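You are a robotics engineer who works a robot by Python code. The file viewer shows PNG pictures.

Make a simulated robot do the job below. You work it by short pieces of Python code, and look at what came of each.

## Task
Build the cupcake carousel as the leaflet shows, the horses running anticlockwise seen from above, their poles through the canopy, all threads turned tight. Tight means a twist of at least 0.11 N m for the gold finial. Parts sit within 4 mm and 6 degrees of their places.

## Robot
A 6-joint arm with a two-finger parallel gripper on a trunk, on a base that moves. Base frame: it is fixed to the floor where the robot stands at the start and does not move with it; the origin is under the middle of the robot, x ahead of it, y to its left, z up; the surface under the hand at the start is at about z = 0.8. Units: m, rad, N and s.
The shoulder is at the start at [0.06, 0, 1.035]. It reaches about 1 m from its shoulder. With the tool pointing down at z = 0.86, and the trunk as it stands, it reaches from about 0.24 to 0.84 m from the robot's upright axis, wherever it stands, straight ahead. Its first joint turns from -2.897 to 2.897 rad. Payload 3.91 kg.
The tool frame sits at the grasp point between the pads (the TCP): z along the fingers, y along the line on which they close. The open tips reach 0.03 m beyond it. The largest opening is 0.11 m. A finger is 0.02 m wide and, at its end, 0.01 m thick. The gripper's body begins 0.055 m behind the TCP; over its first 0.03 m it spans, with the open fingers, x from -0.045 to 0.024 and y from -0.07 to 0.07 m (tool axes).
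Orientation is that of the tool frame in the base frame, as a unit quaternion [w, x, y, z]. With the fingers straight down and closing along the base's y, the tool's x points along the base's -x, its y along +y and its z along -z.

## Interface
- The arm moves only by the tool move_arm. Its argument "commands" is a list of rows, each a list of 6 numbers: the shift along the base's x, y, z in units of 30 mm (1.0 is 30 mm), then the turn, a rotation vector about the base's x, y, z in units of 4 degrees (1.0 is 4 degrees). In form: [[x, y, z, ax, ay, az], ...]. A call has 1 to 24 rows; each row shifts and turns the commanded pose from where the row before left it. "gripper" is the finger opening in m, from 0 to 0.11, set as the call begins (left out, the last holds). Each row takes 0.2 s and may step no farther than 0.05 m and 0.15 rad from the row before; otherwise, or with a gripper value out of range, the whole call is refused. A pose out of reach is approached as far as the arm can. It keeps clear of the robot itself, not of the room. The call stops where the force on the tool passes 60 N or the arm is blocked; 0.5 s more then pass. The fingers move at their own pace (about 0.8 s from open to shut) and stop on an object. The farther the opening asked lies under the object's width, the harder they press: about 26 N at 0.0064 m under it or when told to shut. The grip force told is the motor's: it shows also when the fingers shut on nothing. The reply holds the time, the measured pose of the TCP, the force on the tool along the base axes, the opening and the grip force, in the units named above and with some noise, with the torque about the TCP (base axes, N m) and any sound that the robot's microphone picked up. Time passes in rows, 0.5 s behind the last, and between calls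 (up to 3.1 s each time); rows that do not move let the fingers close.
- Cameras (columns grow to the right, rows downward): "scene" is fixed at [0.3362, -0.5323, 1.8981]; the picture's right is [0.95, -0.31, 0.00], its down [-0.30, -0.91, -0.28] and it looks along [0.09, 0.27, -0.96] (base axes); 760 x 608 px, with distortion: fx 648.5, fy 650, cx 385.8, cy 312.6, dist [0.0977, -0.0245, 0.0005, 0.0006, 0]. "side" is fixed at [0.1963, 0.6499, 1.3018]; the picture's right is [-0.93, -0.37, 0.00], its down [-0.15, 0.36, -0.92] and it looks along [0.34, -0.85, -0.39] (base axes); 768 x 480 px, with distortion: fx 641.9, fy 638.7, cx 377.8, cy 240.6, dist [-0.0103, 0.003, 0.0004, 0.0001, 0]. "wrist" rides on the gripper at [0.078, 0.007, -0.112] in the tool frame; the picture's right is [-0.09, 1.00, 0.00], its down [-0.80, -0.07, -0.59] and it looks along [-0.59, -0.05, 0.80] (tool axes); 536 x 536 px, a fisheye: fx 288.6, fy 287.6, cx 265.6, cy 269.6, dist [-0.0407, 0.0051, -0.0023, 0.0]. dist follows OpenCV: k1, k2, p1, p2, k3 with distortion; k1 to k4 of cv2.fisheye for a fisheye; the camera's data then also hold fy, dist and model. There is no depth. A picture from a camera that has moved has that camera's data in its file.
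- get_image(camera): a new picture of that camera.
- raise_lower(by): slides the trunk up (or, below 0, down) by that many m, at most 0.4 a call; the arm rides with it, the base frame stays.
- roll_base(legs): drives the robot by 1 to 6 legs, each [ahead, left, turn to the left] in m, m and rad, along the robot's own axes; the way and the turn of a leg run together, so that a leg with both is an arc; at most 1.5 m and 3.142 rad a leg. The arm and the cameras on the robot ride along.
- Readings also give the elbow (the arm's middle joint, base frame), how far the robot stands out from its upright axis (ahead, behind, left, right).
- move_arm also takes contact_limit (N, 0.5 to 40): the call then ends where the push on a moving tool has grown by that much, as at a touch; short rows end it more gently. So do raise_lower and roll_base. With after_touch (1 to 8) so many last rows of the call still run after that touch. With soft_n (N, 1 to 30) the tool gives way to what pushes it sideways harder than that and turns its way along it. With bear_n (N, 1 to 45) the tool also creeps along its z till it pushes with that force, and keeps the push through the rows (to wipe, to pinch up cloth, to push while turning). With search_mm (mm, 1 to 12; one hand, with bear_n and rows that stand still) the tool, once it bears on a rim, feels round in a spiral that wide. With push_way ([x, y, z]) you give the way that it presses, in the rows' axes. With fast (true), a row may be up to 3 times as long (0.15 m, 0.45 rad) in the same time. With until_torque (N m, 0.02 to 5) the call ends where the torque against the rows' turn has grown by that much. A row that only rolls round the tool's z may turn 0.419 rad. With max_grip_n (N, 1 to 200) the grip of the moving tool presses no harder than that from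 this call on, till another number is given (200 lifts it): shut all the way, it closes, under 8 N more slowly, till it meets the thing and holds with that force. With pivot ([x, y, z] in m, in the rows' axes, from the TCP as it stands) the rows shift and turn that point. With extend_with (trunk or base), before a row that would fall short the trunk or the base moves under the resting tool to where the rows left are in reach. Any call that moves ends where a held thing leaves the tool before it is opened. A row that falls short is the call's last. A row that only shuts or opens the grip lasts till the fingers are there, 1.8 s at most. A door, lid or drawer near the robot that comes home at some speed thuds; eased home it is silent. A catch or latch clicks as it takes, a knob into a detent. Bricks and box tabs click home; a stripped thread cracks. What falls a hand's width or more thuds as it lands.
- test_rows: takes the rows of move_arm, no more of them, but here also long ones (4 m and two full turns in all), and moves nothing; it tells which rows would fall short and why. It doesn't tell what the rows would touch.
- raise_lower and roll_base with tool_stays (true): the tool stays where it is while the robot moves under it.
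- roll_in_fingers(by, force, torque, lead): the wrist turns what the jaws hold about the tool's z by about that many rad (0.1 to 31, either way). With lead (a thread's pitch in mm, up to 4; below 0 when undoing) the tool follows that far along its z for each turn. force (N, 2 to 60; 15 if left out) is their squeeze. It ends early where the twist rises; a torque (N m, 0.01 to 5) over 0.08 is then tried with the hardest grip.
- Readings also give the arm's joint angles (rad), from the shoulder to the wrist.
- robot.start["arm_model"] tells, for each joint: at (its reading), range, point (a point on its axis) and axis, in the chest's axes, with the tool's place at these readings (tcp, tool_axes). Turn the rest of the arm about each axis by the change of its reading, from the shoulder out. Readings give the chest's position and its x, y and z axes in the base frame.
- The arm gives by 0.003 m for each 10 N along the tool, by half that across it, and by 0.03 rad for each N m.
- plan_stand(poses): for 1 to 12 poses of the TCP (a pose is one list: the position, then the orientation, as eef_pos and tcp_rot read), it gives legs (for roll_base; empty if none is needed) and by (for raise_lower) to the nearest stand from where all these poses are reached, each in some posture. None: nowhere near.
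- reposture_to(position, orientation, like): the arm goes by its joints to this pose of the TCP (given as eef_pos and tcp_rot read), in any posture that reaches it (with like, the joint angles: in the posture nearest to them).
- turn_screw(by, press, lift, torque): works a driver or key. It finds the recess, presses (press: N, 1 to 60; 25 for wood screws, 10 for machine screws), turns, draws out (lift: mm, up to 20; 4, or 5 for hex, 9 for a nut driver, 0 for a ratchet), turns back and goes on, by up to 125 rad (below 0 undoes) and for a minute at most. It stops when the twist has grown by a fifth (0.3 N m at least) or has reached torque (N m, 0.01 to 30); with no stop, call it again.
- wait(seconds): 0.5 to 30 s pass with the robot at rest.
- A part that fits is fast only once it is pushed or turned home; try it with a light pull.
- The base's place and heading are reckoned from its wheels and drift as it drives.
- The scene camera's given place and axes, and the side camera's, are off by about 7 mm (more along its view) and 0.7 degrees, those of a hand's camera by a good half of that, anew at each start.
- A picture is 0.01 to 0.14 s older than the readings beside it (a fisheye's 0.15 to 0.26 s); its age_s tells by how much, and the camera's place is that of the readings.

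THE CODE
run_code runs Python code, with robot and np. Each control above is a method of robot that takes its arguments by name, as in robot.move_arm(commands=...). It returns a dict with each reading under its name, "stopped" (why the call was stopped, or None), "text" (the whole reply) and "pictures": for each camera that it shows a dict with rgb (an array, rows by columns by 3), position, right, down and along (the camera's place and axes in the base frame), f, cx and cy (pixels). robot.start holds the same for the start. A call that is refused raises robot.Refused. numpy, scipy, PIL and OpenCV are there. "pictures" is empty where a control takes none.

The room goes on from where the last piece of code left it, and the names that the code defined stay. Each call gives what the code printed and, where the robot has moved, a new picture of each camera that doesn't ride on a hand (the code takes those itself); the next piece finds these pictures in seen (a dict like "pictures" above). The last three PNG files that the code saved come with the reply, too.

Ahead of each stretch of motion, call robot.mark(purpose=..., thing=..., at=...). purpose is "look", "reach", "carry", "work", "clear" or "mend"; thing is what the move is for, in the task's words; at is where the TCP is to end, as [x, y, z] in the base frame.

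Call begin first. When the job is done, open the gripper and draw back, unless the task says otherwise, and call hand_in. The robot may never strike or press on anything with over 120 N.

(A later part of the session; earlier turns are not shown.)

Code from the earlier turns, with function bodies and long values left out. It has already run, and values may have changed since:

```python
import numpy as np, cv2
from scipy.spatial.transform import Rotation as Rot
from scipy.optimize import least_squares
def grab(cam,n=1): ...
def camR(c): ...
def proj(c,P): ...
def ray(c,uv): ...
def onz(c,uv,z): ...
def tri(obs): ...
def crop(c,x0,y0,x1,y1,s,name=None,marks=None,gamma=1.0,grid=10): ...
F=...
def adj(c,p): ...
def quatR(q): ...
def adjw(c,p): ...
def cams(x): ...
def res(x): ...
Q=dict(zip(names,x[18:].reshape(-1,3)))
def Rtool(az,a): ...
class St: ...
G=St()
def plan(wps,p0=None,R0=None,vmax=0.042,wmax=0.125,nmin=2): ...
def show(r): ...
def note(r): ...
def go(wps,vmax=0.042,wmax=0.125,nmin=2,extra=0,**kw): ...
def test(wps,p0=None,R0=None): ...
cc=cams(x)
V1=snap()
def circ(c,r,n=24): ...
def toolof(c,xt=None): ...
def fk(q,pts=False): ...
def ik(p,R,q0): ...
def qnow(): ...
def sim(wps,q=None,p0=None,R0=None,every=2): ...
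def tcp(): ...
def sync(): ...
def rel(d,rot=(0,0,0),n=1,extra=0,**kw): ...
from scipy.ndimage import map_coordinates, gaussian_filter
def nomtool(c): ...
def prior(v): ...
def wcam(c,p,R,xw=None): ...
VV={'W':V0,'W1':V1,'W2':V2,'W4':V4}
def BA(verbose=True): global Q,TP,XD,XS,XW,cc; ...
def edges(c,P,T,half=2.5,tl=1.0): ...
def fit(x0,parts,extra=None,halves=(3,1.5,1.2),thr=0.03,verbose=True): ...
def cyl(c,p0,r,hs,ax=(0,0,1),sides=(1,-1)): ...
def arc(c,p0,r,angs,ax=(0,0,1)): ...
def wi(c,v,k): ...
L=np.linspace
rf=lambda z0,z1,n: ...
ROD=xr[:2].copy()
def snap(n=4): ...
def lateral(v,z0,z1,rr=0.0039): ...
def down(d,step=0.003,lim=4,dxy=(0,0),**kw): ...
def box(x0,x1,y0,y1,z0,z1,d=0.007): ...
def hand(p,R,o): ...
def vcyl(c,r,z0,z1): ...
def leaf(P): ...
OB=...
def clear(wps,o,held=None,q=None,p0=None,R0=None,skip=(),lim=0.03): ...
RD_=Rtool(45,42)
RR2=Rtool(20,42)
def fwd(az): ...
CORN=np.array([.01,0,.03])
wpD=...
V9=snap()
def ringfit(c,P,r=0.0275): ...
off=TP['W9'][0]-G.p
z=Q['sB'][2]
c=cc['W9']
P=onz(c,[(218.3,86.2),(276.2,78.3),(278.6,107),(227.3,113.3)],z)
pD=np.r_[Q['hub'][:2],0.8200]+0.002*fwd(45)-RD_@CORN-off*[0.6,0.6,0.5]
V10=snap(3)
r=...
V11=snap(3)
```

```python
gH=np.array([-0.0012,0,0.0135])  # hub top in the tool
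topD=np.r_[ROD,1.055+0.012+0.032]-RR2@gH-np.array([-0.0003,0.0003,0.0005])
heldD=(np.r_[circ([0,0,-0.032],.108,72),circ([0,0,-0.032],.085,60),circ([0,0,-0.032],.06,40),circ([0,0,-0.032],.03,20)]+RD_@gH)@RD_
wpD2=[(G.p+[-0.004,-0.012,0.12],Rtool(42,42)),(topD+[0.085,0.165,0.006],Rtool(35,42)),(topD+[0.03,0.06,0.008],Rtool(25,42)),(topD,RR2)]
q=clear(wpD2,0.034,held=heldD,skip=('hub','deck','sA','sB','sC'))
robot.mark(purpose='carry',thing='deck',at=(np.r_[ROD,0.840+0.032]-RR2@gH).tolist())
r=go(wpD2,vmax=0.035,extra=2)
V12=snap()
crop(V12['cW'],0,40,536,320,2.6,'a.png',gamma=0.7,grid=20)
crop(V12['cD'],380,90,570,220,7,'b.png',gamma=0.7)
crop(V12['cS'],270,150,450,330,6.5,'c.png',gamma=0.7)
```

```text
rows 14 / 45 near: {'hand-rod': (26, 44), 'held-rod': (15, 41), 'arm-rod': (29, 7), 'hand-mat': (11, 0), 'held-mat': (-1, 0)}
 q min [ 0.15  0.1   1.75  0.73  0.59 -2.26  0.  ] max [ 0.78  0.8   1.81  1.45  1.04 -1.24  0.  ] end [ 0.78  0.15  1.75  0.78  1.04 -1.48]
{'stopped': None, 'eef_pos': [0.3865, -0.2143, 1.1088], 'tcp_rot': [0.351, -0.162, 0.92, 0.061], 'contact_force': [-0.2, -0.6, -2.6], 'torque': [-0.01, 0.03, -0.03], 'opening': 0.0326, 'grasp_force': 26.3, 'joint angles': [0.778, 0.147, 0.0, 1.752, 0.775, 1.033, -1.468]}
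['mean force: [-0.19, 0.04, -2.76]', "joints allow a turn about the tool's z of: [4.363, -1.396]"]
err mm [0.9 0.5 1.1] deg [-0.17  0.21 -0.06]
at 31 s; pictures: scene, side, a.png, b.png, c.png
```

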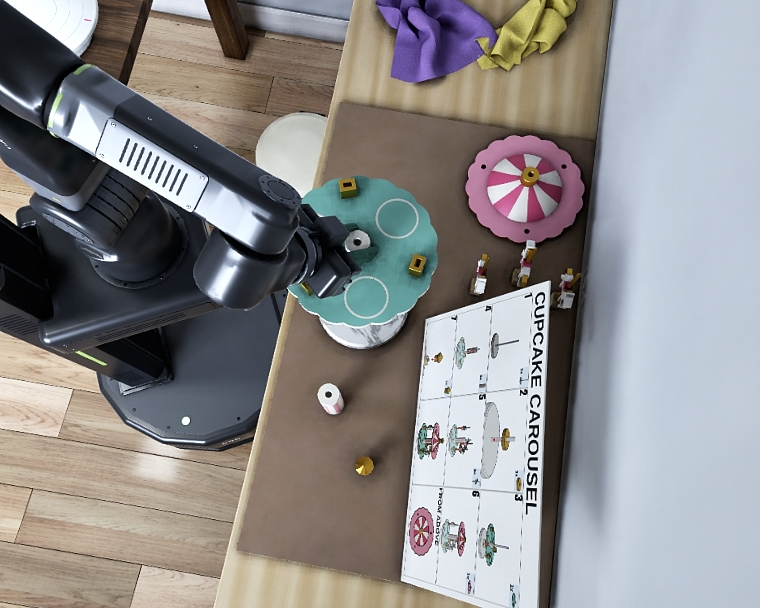

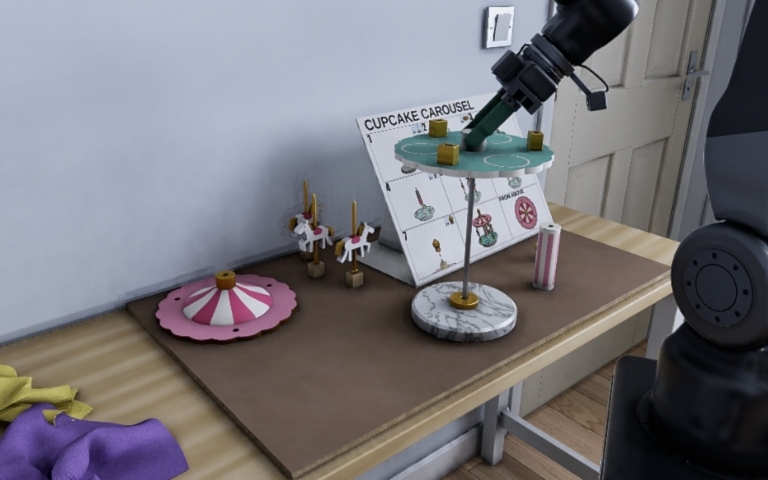

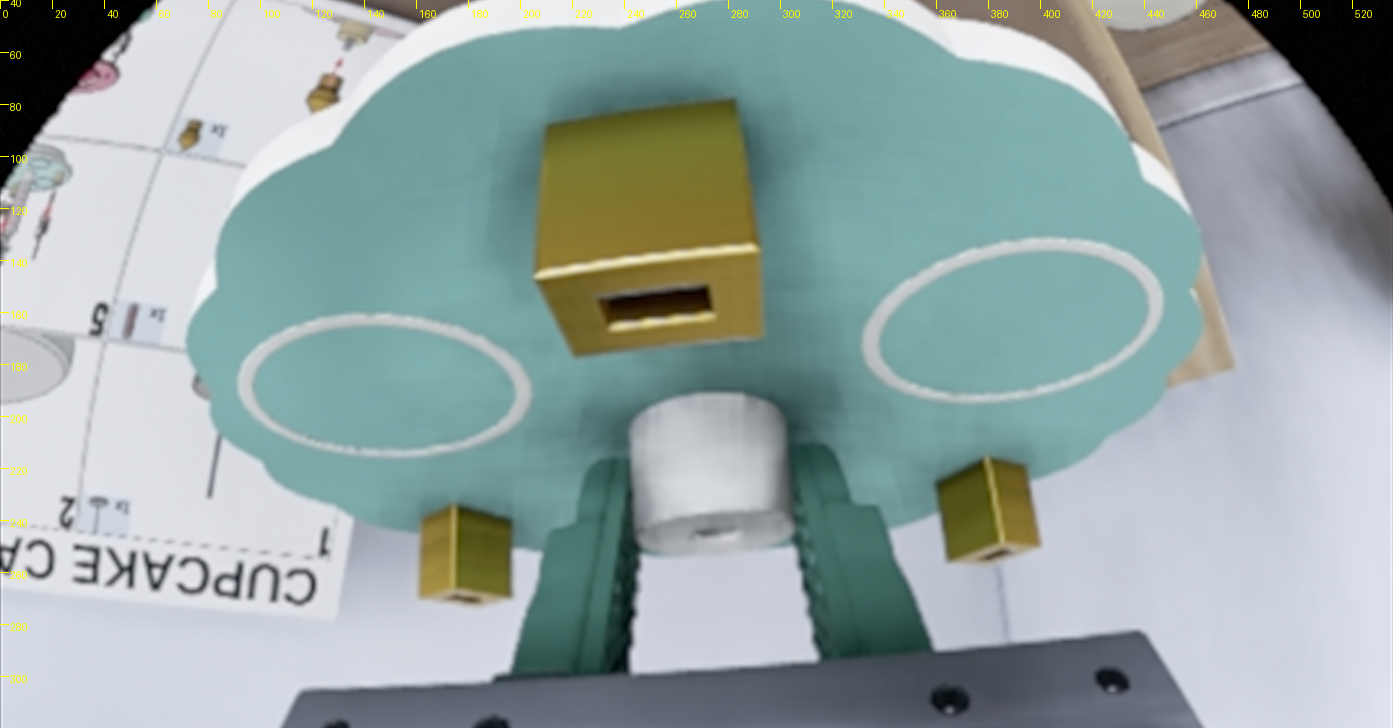

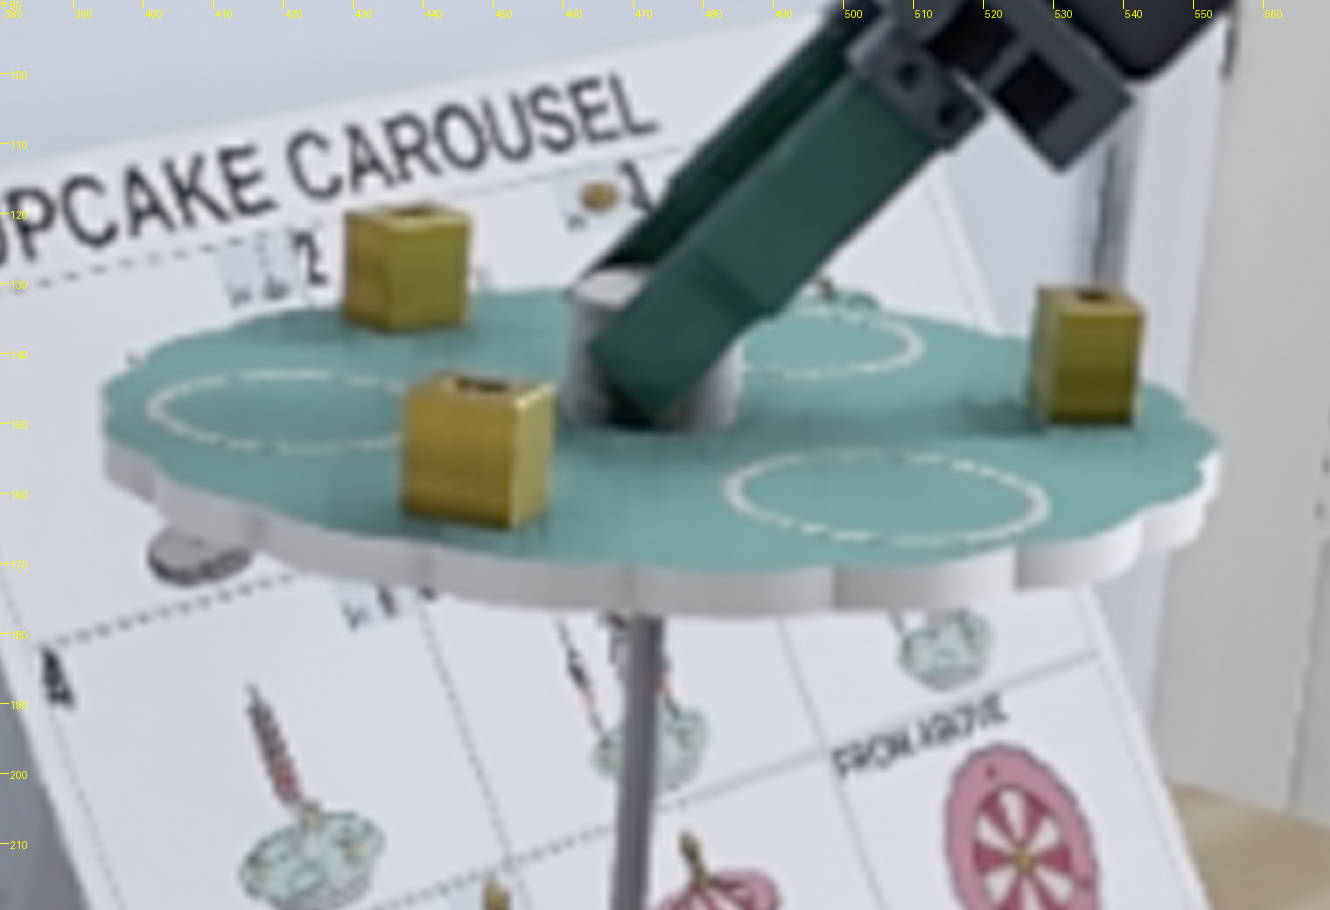

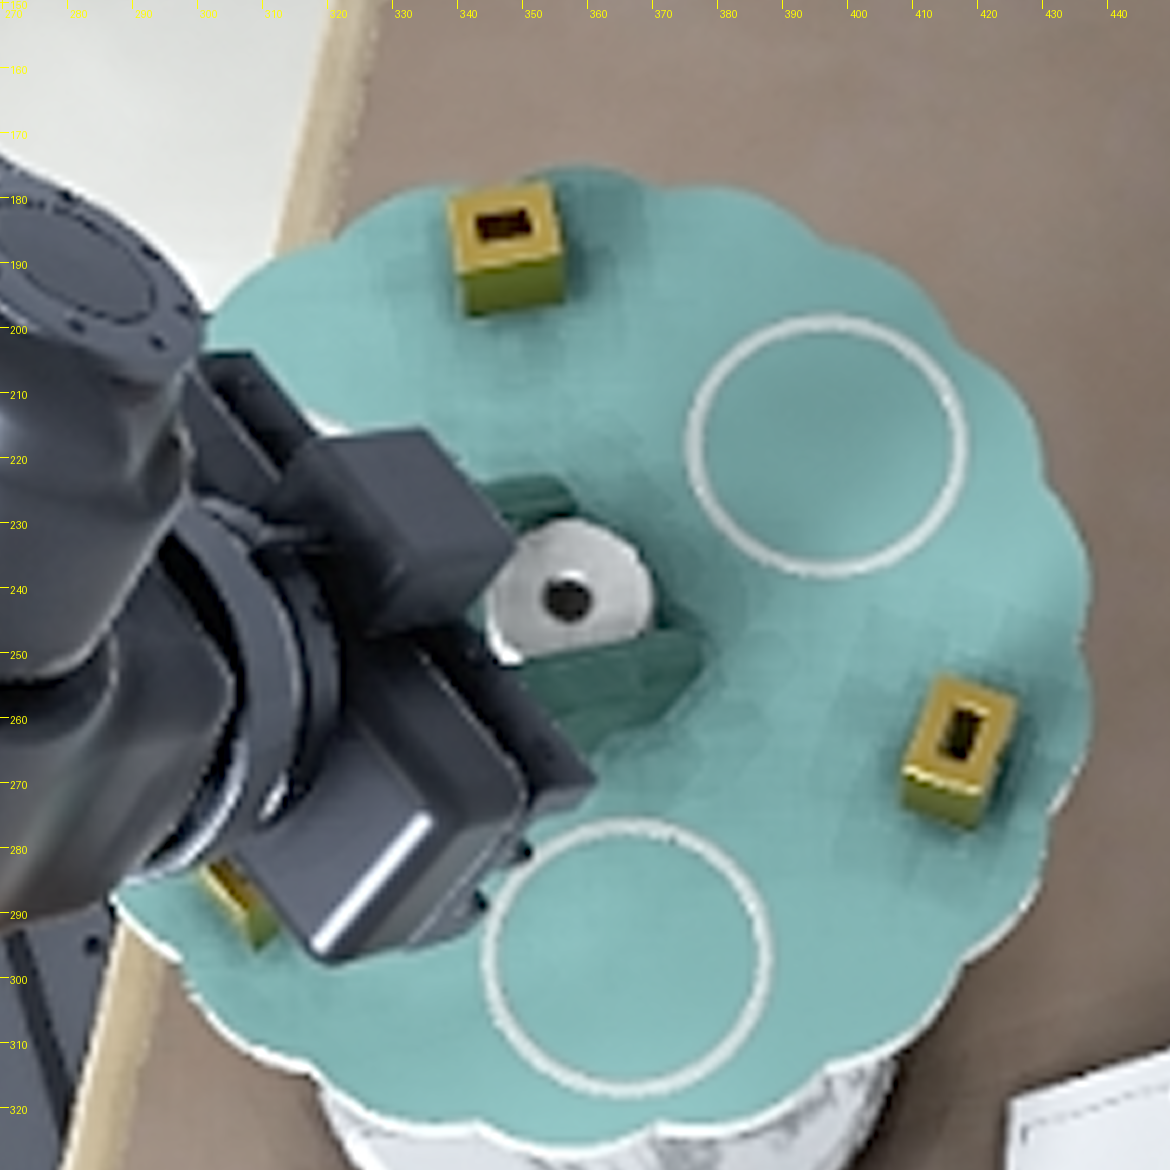

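```python
def ridge(c,P,T,half=2.0):
    uv=proj(c,P); t=proj(c,P+T*1e-4)-uv; t/=np.linalg.norm(t,axis=1)[:,None]; n=np.c_[-t[:,1],t[:,0]]
    s=np.arange(-half-3,half+3.01,0.1); im=gaussian_filter(c['rgb'][...,0]/255.,0.6)
    X=uv[:,None,:]+s[None,:,None]*n[:,None,:]; pr=map_coordinates(im,[X[...,1],X[...,0]],order=3,mode='nearest')
    mid=pr[:,30:-30]; a=pr[:,:-60]; b=pr[:,60:]; i=mid.argmax(1); k=np.arange(len(i))
    g=(mid-np.maximum(a,b))[k,i]*((i>1)&(i<mid.shape[1]-2))*(np.abs(a-b)[k,i]<0.08)
    return uv+s[30:-30][i][:,None]*n,n,g
def deckR(x): return Rot.from_rotvec([x[3],x[4],0]).as_matrix()@Rot.from_rotvec([0,0,x[5]]).as_matrix()
def deckpts(x):  # x: centre of the deck's top face, tilt, angle of socket A
    R=deckR(x); d={k:x[:3]+R@np.r_[.085*np.cos(a),.085*np.sin(a),.0241] for k,a in zip(('sA','sC','sB'),np.radians([0,120,240]))}; d['hub']=x[:3]+R@[0,0,.0243]; return d
def deckrings(x,rr=0.0263,R0=0.0700):
    R=deckR(x); t=np.radians(L(0,354,60)); P=[];T=[]
    for a in np.radians([60,180,300]):
        P.append(np.c_[R0*np.cos(a)+rr*np.cos(t),R0*np.sin(a)+rr*np.sin(t),0*t]); T.append(np.c_[-np.sin(t),np.cos(t),0*t])
    return np.concatenate(P)@R.T+x[:3],np.concatenate(T)@R.T
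def fitdeck(x0,cams_,pts=(),level=None,dims=None):
    x=np.r_[x0[:6],0.0263,0.07] if dims is None else np.r_[x0[:6],dims]
    for h in (3,1.5,1.2):
        ob=[ridge(c,*deckrings(x,x[6],x[7]),half=h) for c in cams_]
        def res(x,split=False):
            P=deckrings(x,x[6],x[7])[0]; r=[(((proj(c,P)-e)*n).sum(1))[g>0.05] for c,(e,n,g) in zip(cams_,ob)]
            if split: return r
            d=deckpts(x); e=[(proj(c,d[k])[0]-uv)/0.3 for c,k,uv in pts]
            return np.concatenate([np.concatenate(r)/0.4]+e+([x[3:5]/level] if level else [])+([(x[6:]-dims)/1e-5] if dims is not None else []))
        s=least_squares(res,x,x_scale=0.001,loss='cauchy',f_scale=1.5); x=s.x
    d=deckpts(x)
    print([(len(r),round(float(np.median(np.abs(r))),2)) for r in res(x,True)],[(k,(proj(c,d[k])[0]-uv).round(1)) for c,k,uv in pts])
    print('deck',x[:3].round(5),'tilt deg',np.degrees(x[3:5]).round(2),'angle A',np.degrees(x[5]).round(2),x[6:].round(5))
    return x
x0=fitdeck([.5202,.0268,.817,0,0,np.radians(-13.3)],[wi(cc['S'],V1,'S'),wi(cc['D'],V1,'D')])
DIM=x0[6:].copy()
v=V12
xd=fitdeck([ROD[0],ROD[1],1.075,0,0,np.radians(-38.5)],[v['cS'],v['cD']],[(v['cS'],'hub',(357,242)),(v['cS'],'sA',(417.8,262.6)),(v['cS'],'sC',(347.1,184.2)),(v['cD'],'sA',(438.0,119.2)),(v['cD'],'sB',(535.7,131.6)),(v['cD'],'sC',(448.2,144.3))],dims=DIM)
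xr=fit([.395,-.2112,.004],[(cc['W4'],rf(0.98,1.04,25)),(cc['W'],rf(0.95,1.04,25)),(wi(cc['D'],V9,'D'),rf(0.9,1.04,30)),(wi(cc['S'],V9,'S'),rf(0.9,1.02,15))]); print('rod',xr.round(5))
xr2=fit([.395,-.2112,.004],[(wi(cc['D'],V1,'D'),rf(0.9,1.04,30)),(wi(cc['S'],V1,'S'),rf(0.9,1.02,15))]); print('rod before, fixed cams',xr2.round(5))
xr3=fit([.395,-.2112,.004],[(wi(cc['D'],V12,'D'),rf(0.9,1.02,30)),(wi(cc['S'],V9,'S'),rf(0.9,1.02,15))]); print('rod now, fixed cams',xr3.round(5))
xh=fitdeck(xd,[v['cW']],dims=DIM)
print('bore bottom',xd[:3]+deckR(xd)@[0,0,-.008])
```

```text
[(180, 0.01), (167, 0.1)] []
deck [0.52032 0.02637 0.81673] tilt deg [-0.02 -0.04] angle A -13.28 [0.02833 0.06997]
[(115, 0.09), (94, 0.09)] [('hub', array([-0.1, -0.3])), ('sA', array([-0.7, -0.1])), ('sC', array([-0.3, -0.1])), ('sA', array([0.2, 0.5])), ('sB', array([0., 0.])), ('sC', array([0., 0.]))]
deck [ 0.39636 -0.21111  1.07328] tilt deg [-0.06  0.1 ] angle A -38.08 [0.02833 0.06998]
n/median/rms [(40, 0.0, 0.45), (46, -0.0, 0.41), (50, -0.1, 0.31), (30, -0.15, 0.42)]
rod [ 0.39482 -0.21092  0.00388]
n/median/rms [(58, -0.0, 0.29), (30, 0.0, 0.16)]
rod before, fixed cams [ 0.3947  -0.21155  0.0038 ]
n/median/rms [(59, 0.01, 0.29), (30, -0.02, 0.36)]
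rod now, fixed cams [ 0.39476 -0.2117   0.00375]
[(100, 0.11)] []
deck [ 0.39683 -0.20966  1.07436] tilt deg [-0.16 -0.05] angle A -38.06 [0.02832 0.06998]
bore bottom [ 0.39634388 -0.21111741  1.0652811 ]
at 31 s; pictures: none, as the robot has not moved
```

```python
ROD=np.array([0.39475,-0.2113])
r=down(0.036,0.004,5,dxy=(-0.0017,-0.0003))
V13=snap(3); v=V13
xd2=fitdeck(xd+np.r_[-0.0017,-0.0003,v['tp'][2]-V12['tp'][2],0,0,0,0,0],[v['cS'],v['cD']],dims=DIM)
crop(v['cW'],170,150,380,300,5,'a.png',gamma=0.7)
```

```text
{'stopped': None, 'eef_pos': [0.3842, -0.2153, 1.0722], 'tcp_rot': [0.35, -0.161, 0.921, 0.061], 'contact_force': [0.2, 0.3, -3.0], 'torque': [-0.02, 0.03, -0.02], 'opening': 0.0326, 'grasp_force': 26.2, 'joint angles': [0.789, 0.202, 0.0, 1.803, 0.826, 0.965, -1.567]}
["joints allow a turn about the tool's z of: [4.538, -1.396]"]
[(115, 0.1), (107, 0.1)] []
deck [ 0.39476 -0.21155  1.03787] tilt deg [-0.17  0.18] angle A -37.91 [0.02833 0.06998]
at 33 s; pictures: scene, side, a.png
```

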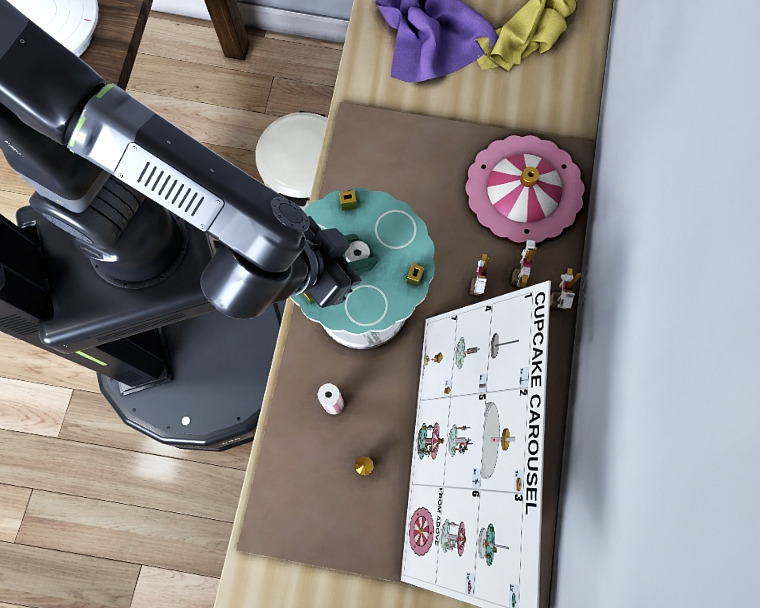

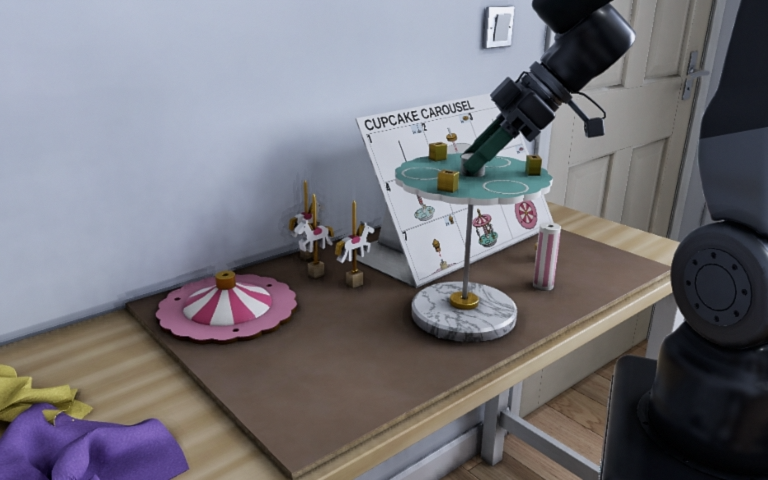

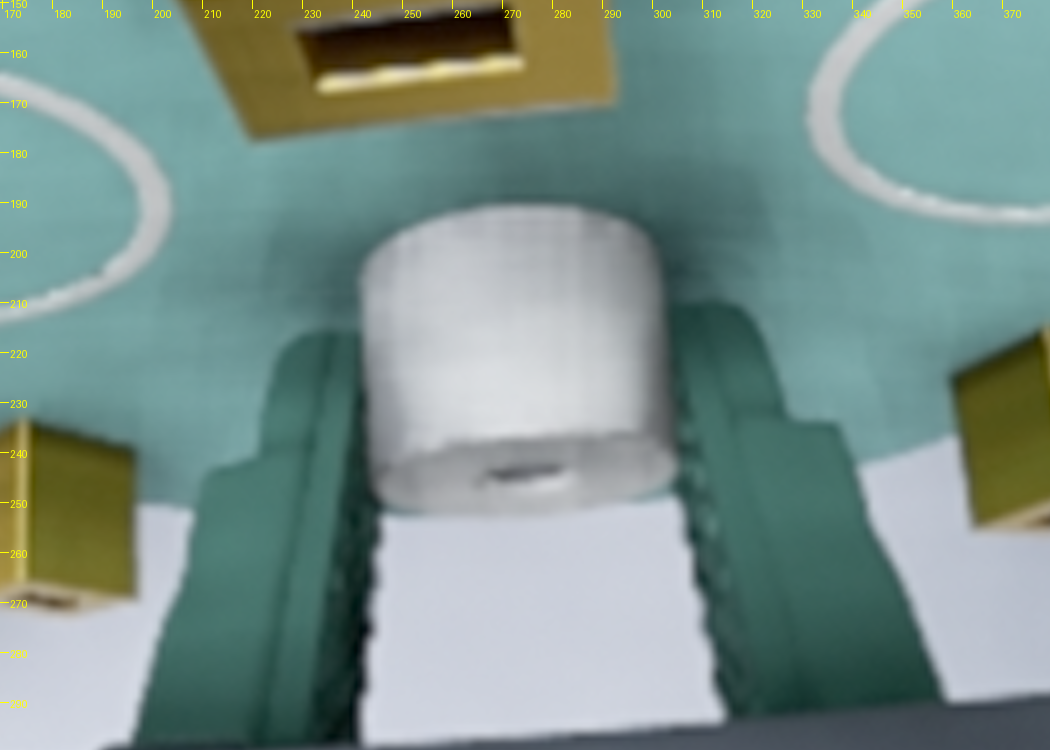

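```python
r=go([(G.p+[0.0002,0.0008,-0.184],G.R)],vmax=0.014)
if r['stopped'] is None and np.linalg.norm(r['contact_force'])<7:
    r=down(0.010,0.002,4)
V14=snap(3); v=V14
xd3=fitdeck(xd2+np.r_[0,0,v['tp'][2]-V13['tp'][2],0,0,0,0,0],[v['cS'],v['cD']],dims=DIM)
crop(v['cD'],380,230,560,350,7,'a.png',gamma=0.7)
```

```text
{'stopped': None, 'eef_pos': [0.3837, -0.2143, 0.8888], 'tcp_rot': [0.352, -0.162, 0.92, 0.06], 'contact_force': [2.4, -2.0, -1.7], 'torque': [-0.08, -0.03, -0.05], 'opening': 0.0322, 'grasp_force': 26.2, 'joint angles': [0.866, 0.661, 0.0, 1.913, 1.264, 0.714, -2.278]}
["joints allow a turn about the tool's z of: [5.236, -0.698]"]
err mm [-0.4 -0.   1.1] deg [-0.25  0.08 -0.11]
{'stopped': "stopped in row 3: the force on the tool changed by as much as was asked; the commanded pose now lies on the row's line, as far along as the tool got", 'eef_pos': [0.3843, -0.2137, 0.8847], 'tcp_rot': [0.351, -0.16, 0.921, 0.06], 'contact_force': [0.7, -1.3, -3.2], 'torque': [-0.04, 0.07, -0.02], 'opening': 0.0322, 'grasp_force': 25.7, 'joint angles': [0.864, 0.67, 0.0, 1.911, 1.265, 0.712, -2.281]}
["joints allow a turn about the tool's z of: [5.236, -0.698]", "stopped in row 3: the force on the tool changed by as much as was asked; the commanded pose now lies on the row's line, as far along as the tool got"]
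[(108, 0.09), (130, 0.1)] []
deck [ 0.39411 -0.21123  0.8503 ] tilt deg [-0.06  0.37] angle A -35.2 [0.02833 0.06998]
at 38 s; pictures: scene, side, a.png
```

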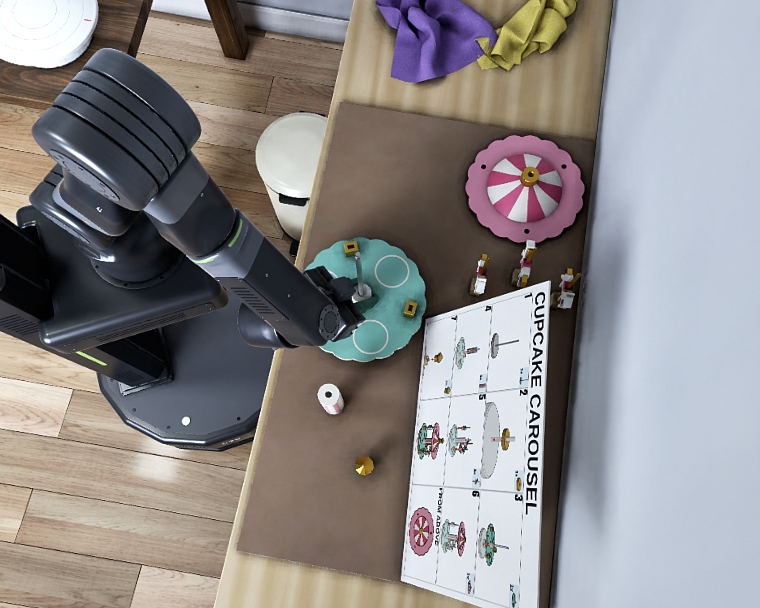

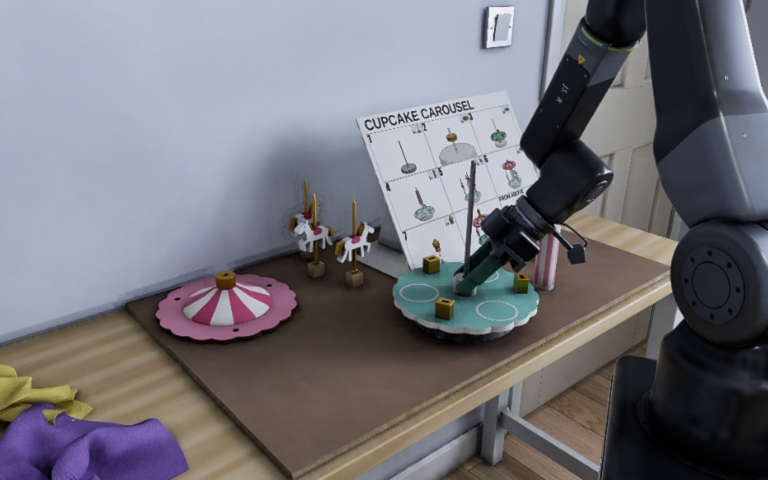

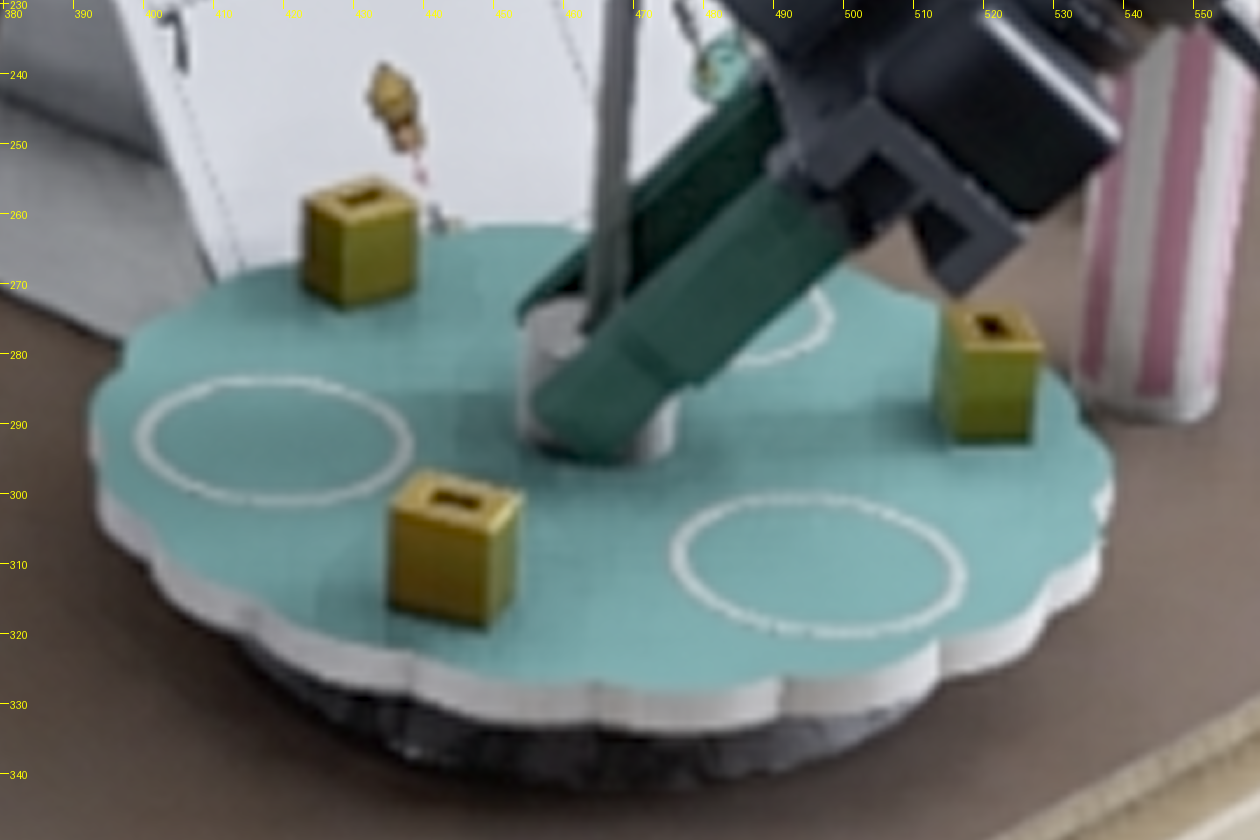

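```python
r=rel([0.0005,0,-0.0032],n=2,extra=2)
robot.mark(purpose='clear',thing='deck',at=(G.p+[-0.035,-0.012,0.03]).tolist())
r=rel([0,0,0],gripper=0.056)
V15=snap(3); v=V15
xd4=fitdeck(xd3-np.r_[0,0,0.002,0,0,0,0,0],[v['cS'],v['cD']],dims=DIM)
print(v['tp']-G.p)
def setdeck(x):
    d=deckpts(x); OB['deck']=vcyl(x[:2],.109,.8,x[2]); OB['hub']=vcyl(x[:2],.017,.8,x[2]+.0243)
    for k in('sA','sB','sC'): OB[k]=vcyl(d[k],.012,.8,d[k][2])
setdeck(xd4)
xc=fit([.2957,-.363,.017],[(wi(cc['D'],V9,'D'),rf(0.82,0.91,30)),(cc['W'],rf(0.82,0.91,25))]); print('col',xc,Q['col'])
RC=Rtool(-10,42); pC=np.r_[Q['col'][:2],0.880]+0.005*fwd(-10)-RC@CORN
wpC=[(G.p+[-0.04,-0.014,0.032],Rtool(18,42)),([0.275,-0.29,0.945],Rtool(5,42)),(pC+[-0.036,0.006,0.03],RC)]
q=clear(wpC,0.056)
q=clear([(pC,RC)],0.056,q=q,p0=wpC[-1][0],R0=RC)
```

```text
{'stopped': None, 'eef_pos': [0.3836, -0.2144, 0.8839], 'tcp_rot': [0.352, -0.162, 0.92, 0.062], 'contact_force': [0.1, -0.7, 1.0], 'torque': [-0.02, -0.05, -0.06], 'opening': 0.0322, 'grasp_force': 25.9, 'joint angles': [0.867, 0.677, 0.0, 1.911, 1.276, 0.712, -2.295]}
['mean force: [0.08, -1.42, 0.14]', "joints allow a turn about the tool's z of: [5.236, -0.698]"]
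{'stopped': None, 'eef_pos': [0.3845, -0.2138, 0.882], 'tcp_rot': [0.352, -0.161, 0.92, 0.062], 'contact_force': [-0.1, 0.1, -0.6], 'torque': [0.0, 0.02, 0.03], 'opening': 0.0564, 'grasp_force': 0.0, 'joint angles': [0.867, 0.679, 0.0, 1.911, 1.276, 0.714, -2.297]}
['mean force: [0.15, -0.82, 0.67]', "joints allow a turn about the tool's z of: [5.236, -0.698]"]
[(105, 0.09), (118, 0.1)] []
deck [ 0.39429 -0.21111  0.84869] tilt deg [0.07 0.03] angle A -35.19 [0.02833 0.06998]
[-0.00073461  0.00083931  0.00030029]
n/median/rms [(59, -0.01, 0.57), (50, 0.0, 0.07)]
col [ 0.29649482 -0.36428112  0.01718755] [ 0.29569799 -0.36279931  0.91793257]
rows 8 / 22 near: {'hand-rod': (10, 0), 'hand-base': (21, 0), 'hand-col': (3, 16), 'hand-deck': (4, 0), 'hand-hub': (10, 2)}
 q min [ 0.87  0.48  1.88  1.07  0.72 -2.3   0.  ] max [ 1.32  0.68  1.97  1.27  0.83 -2.01  0.  ] end [ 1.32  0.53  1.88  1.12  0.74 -2.01]
rows 3 / 7 near: {'hand-col': (11, 6)}
 q min [ 1.24  0.53  1.84  1.12  0.67 -2.07  0.  ] max [ 1.32  0.63  1.88  1.22  0.74 -2.01  0.  ] end [ 1.24  0.63  1.84  1.22  0.67 -2.07]
at 39 s; pictures: scene, side
```

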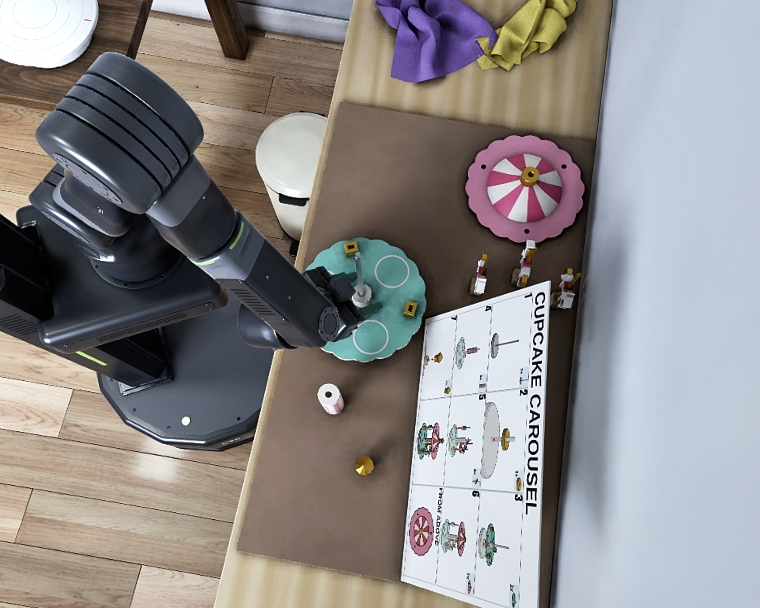

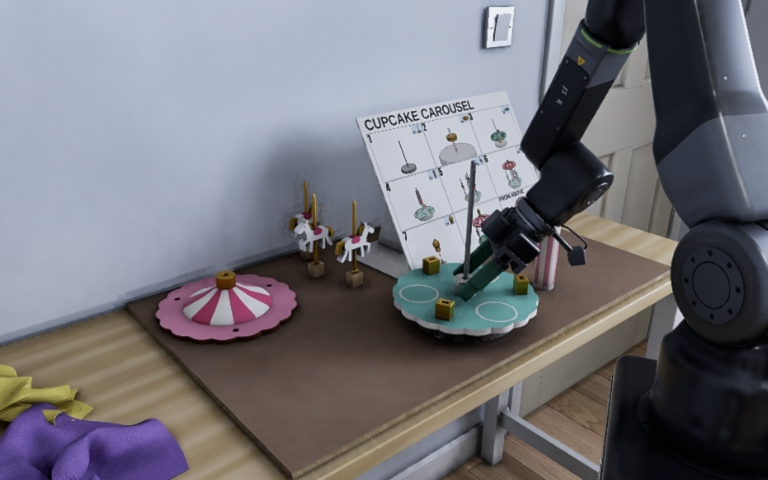

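```python
COL=np.array([0.2961,-0.3635])
pC=np.r_[COL,0.880]+0.005*fwd(-10)-RC@CORN
wpC=[(G.p+[-0.04,-0.014,0.036],Rtool(18,42)),([0.272,-0.29,0.968],Rtool(5,42)),(pC+[-0.034,0.006,0.05],RC)]
q=clear(wpC,0.056)
robot.mark(purpose='reach',thing='striped column',at=pC.tolist())
r=go(wpC,vmax=0.03)
V16=snap(); v=V16
xc=fit([COL[0],COL[1],.017],[(v['cW'],rf(0.83,0.91,25))],extra=lambda x:[(x[2]-0.017)/1e-4,((x[:2]-COL)@fwd(-10)[:2])/3e-4]); print(xc,v['tp']-G.p)
crop(v['cW'],170,20,380,300,4,'a.png',gamma=0.7,marks=np.r_[fit.ob[0],proj(v['cW'],circ(np.r_[COL,.918],.017))])
```

```text
rows 8 / 23 near: {'hand-rod': (10, 0), 'hand-base': (21, 0), 'hand-col': (21, 18), 'hand-deck': (4, 0), 'hand-hub': (10, 2)}
 q min [ 0.87  0.41  1.87  1.01  0.72 -2.3   0.  ] max [ 1.3   0.68  1.97  1.27  0.87 -1.92  0.  ] end [ 1.3   0.48  1.87  1.07  0.76 -1.92]
{'stopped': None, 'eef_pos': [0.2545, -0.3555, 0.9585], 'tcp_rot': [0.354, 0.08, 0.931, -0.03], 'contact_force': [0.3, -0.9, -1.2], 'torque': [-0.01, -0.01, -0.02], 'opening': 0.0564, 'grasp_force': 0.1, 'joint angles': [1.299, 0.476, 0.0, 1.868, 1.063, 0.759, -1.922]}
["joints allow a turn about the tool's z of: [4.887, -1.047]"]
err mm [-0.1  0.7 -0.5] deg [0.11 0.35 0.19]
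n/median/rms [(49, -0.01, 0.4)]
[ 0.29627606 -0.36218963  0.01708161] [-0.00050164  0.00036455 -0.00049509]
at 42 s; pictures: scene, side, a.png
```

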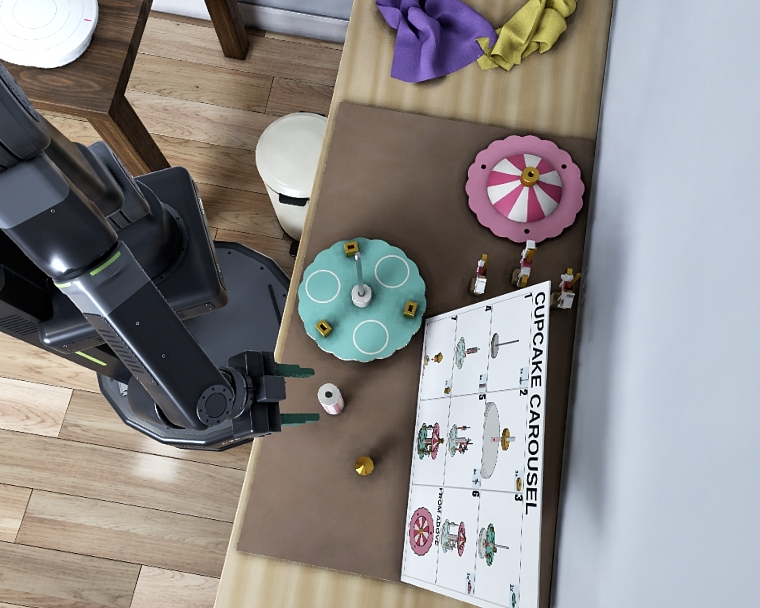

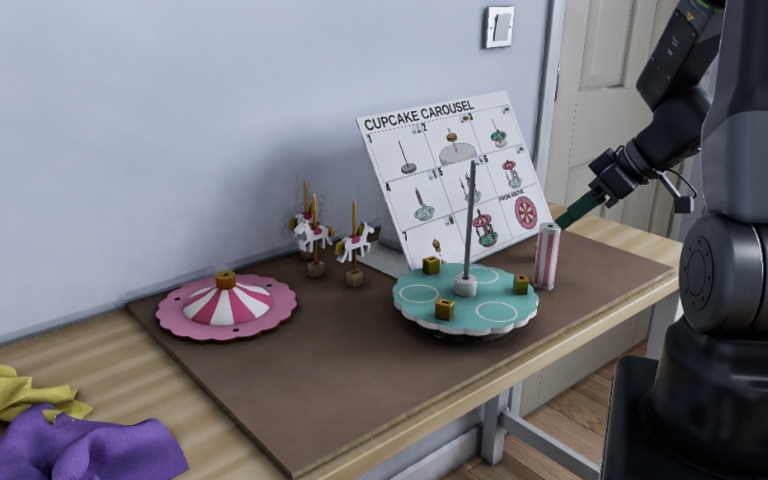

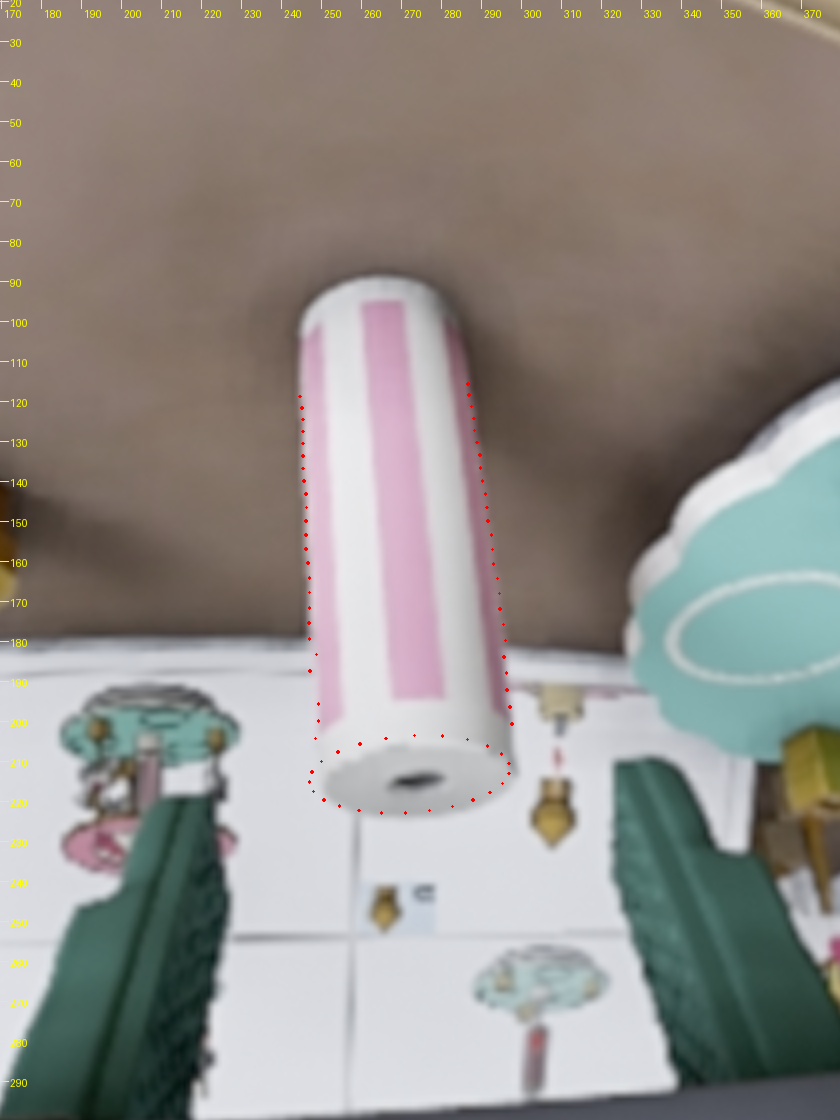

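```python
pC2=pC+[0.0004,0.0009,0]
r=go([(pC2,RC)],vmax=0.02)
r=rel([0,0,0],gripper=0.0)
V17=snap(3); v=V17
gC=v['tR'].T@(np.r_[xc[:2],0.809]-v['tp']); print('col bottom in tool',gC); gC[1]=0
RR3=Rtool(12,42); topC=np.r_[ROD,1.055+0.012]-RR3@gC-np.array([-0.0003,0.0008,0.0003])
heldC=(np.concatenate([circ([0,0,h],.017,12) for h in L(0,.109,12)])+RC@gC)@RC
wpC2=[(G.p+[0.004,0.005,0.10],Rtool(-6,42)),(topC+[-0.05,-0.075,-0.012],Rtool(4,42)),(topC+[-0.015,-0.025,0.004],Rtool(10,42)),(topC,RR3)]
q=clear(wpC2,0.034,held=heldC,skip=('col',))
if 0.030<r['opening']<0.036:
    robot.mark(purpose='carry',thing='striped column',at=(np.r_[ROD,0.873]-RR3@gC).tolist())
    r=go(wpC2,vmax=0.035)
    V18=snap(); v=V18
    crop(v['cW'],170,20,380,300,4,'a.png',gamma=0.7)
    crop(v['cD'],430,50,530,200,7,'b.png',gamma=0.7)
    crop(v['cS'],310,180,400,290,9,'c.png',gamma=0.7)
```

```text
{'stopped': None, 'eef_pos': [0.2884, -0.3604, 0.9087], 'tcp_rot': [0.355, 0.079, 0.931, -0.03], 'contact_force': [0.3, 0.2, -0.3], 'torque': [0.0, -0.02, 0.0], 'opening': 0.0564, 'grasp_force': 0.0, 'joint angles': [1.236, 0.623, 0.0, 1.847, 1.22, 0.668, -2.07]}
["joints allow a turn about the tool's z of: [5.061, -0.873]"]
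err mm [-0.6  0.9 -0.3] deg [0.06 0.25 0.3 ]
{'stopped': None, 'eef_pos': [0.2868, -0.3604, 0.9096], 'tcp_rot': [0.359, 0.083, 0.929, -0.031], 'contact_force': [0.2, -0.1, 3.1], 'torque': [0.02, -0.03, -0.01], 'opening': 0.0315, 'grasp_force': 25.9, 'joint angles': [1.244, 0.625, 0.0, 1.848, 1.239, 0.674, -2.086]}
['mean force: [0.4, -0.41, 0.99]', "joints allow a turn about the tool's z of: [5.061, -0.873]"]
col bottom in tool [ 0.06091288 -0.00046849  0.08011936]
rows 11 / 33 near: {'held-rod': (13, 30), 'held-mat': (0, 0)}
 q min [ 0.73  0.03  1.67  0.68  0.67 -2.07  0.  ] max [ 1.24  0.63  1.84  1.23  1.1  -1.18  0.  ] end [ 0.73  0.03  1.7   0.68  1.04 -1.18]
{'stopped': None, 'eef_pos': [0.387, -0.213, 1.1686], 'tcp_rot': [0.355, -0.098, 0.929, 0.037], 'contact_force': [-0.4, 0.7, 0.7], 'torque': [0.01, 0.01, -0.03], 'opening': 0.0315, 'grasp_force': 26.0, 'joint angles': [0.73, 0.028, 0.0, 1.698, 0.672, 1.042, -1.175]}
["joints allow a turn about the tool's z of: [4.189, -1.745]"]
err mm [0.1 0.8 1.6] deg [-0.08  0.16  0.03]
at 47 s; pictures: scene, side, a.png, b.png, c.png
```

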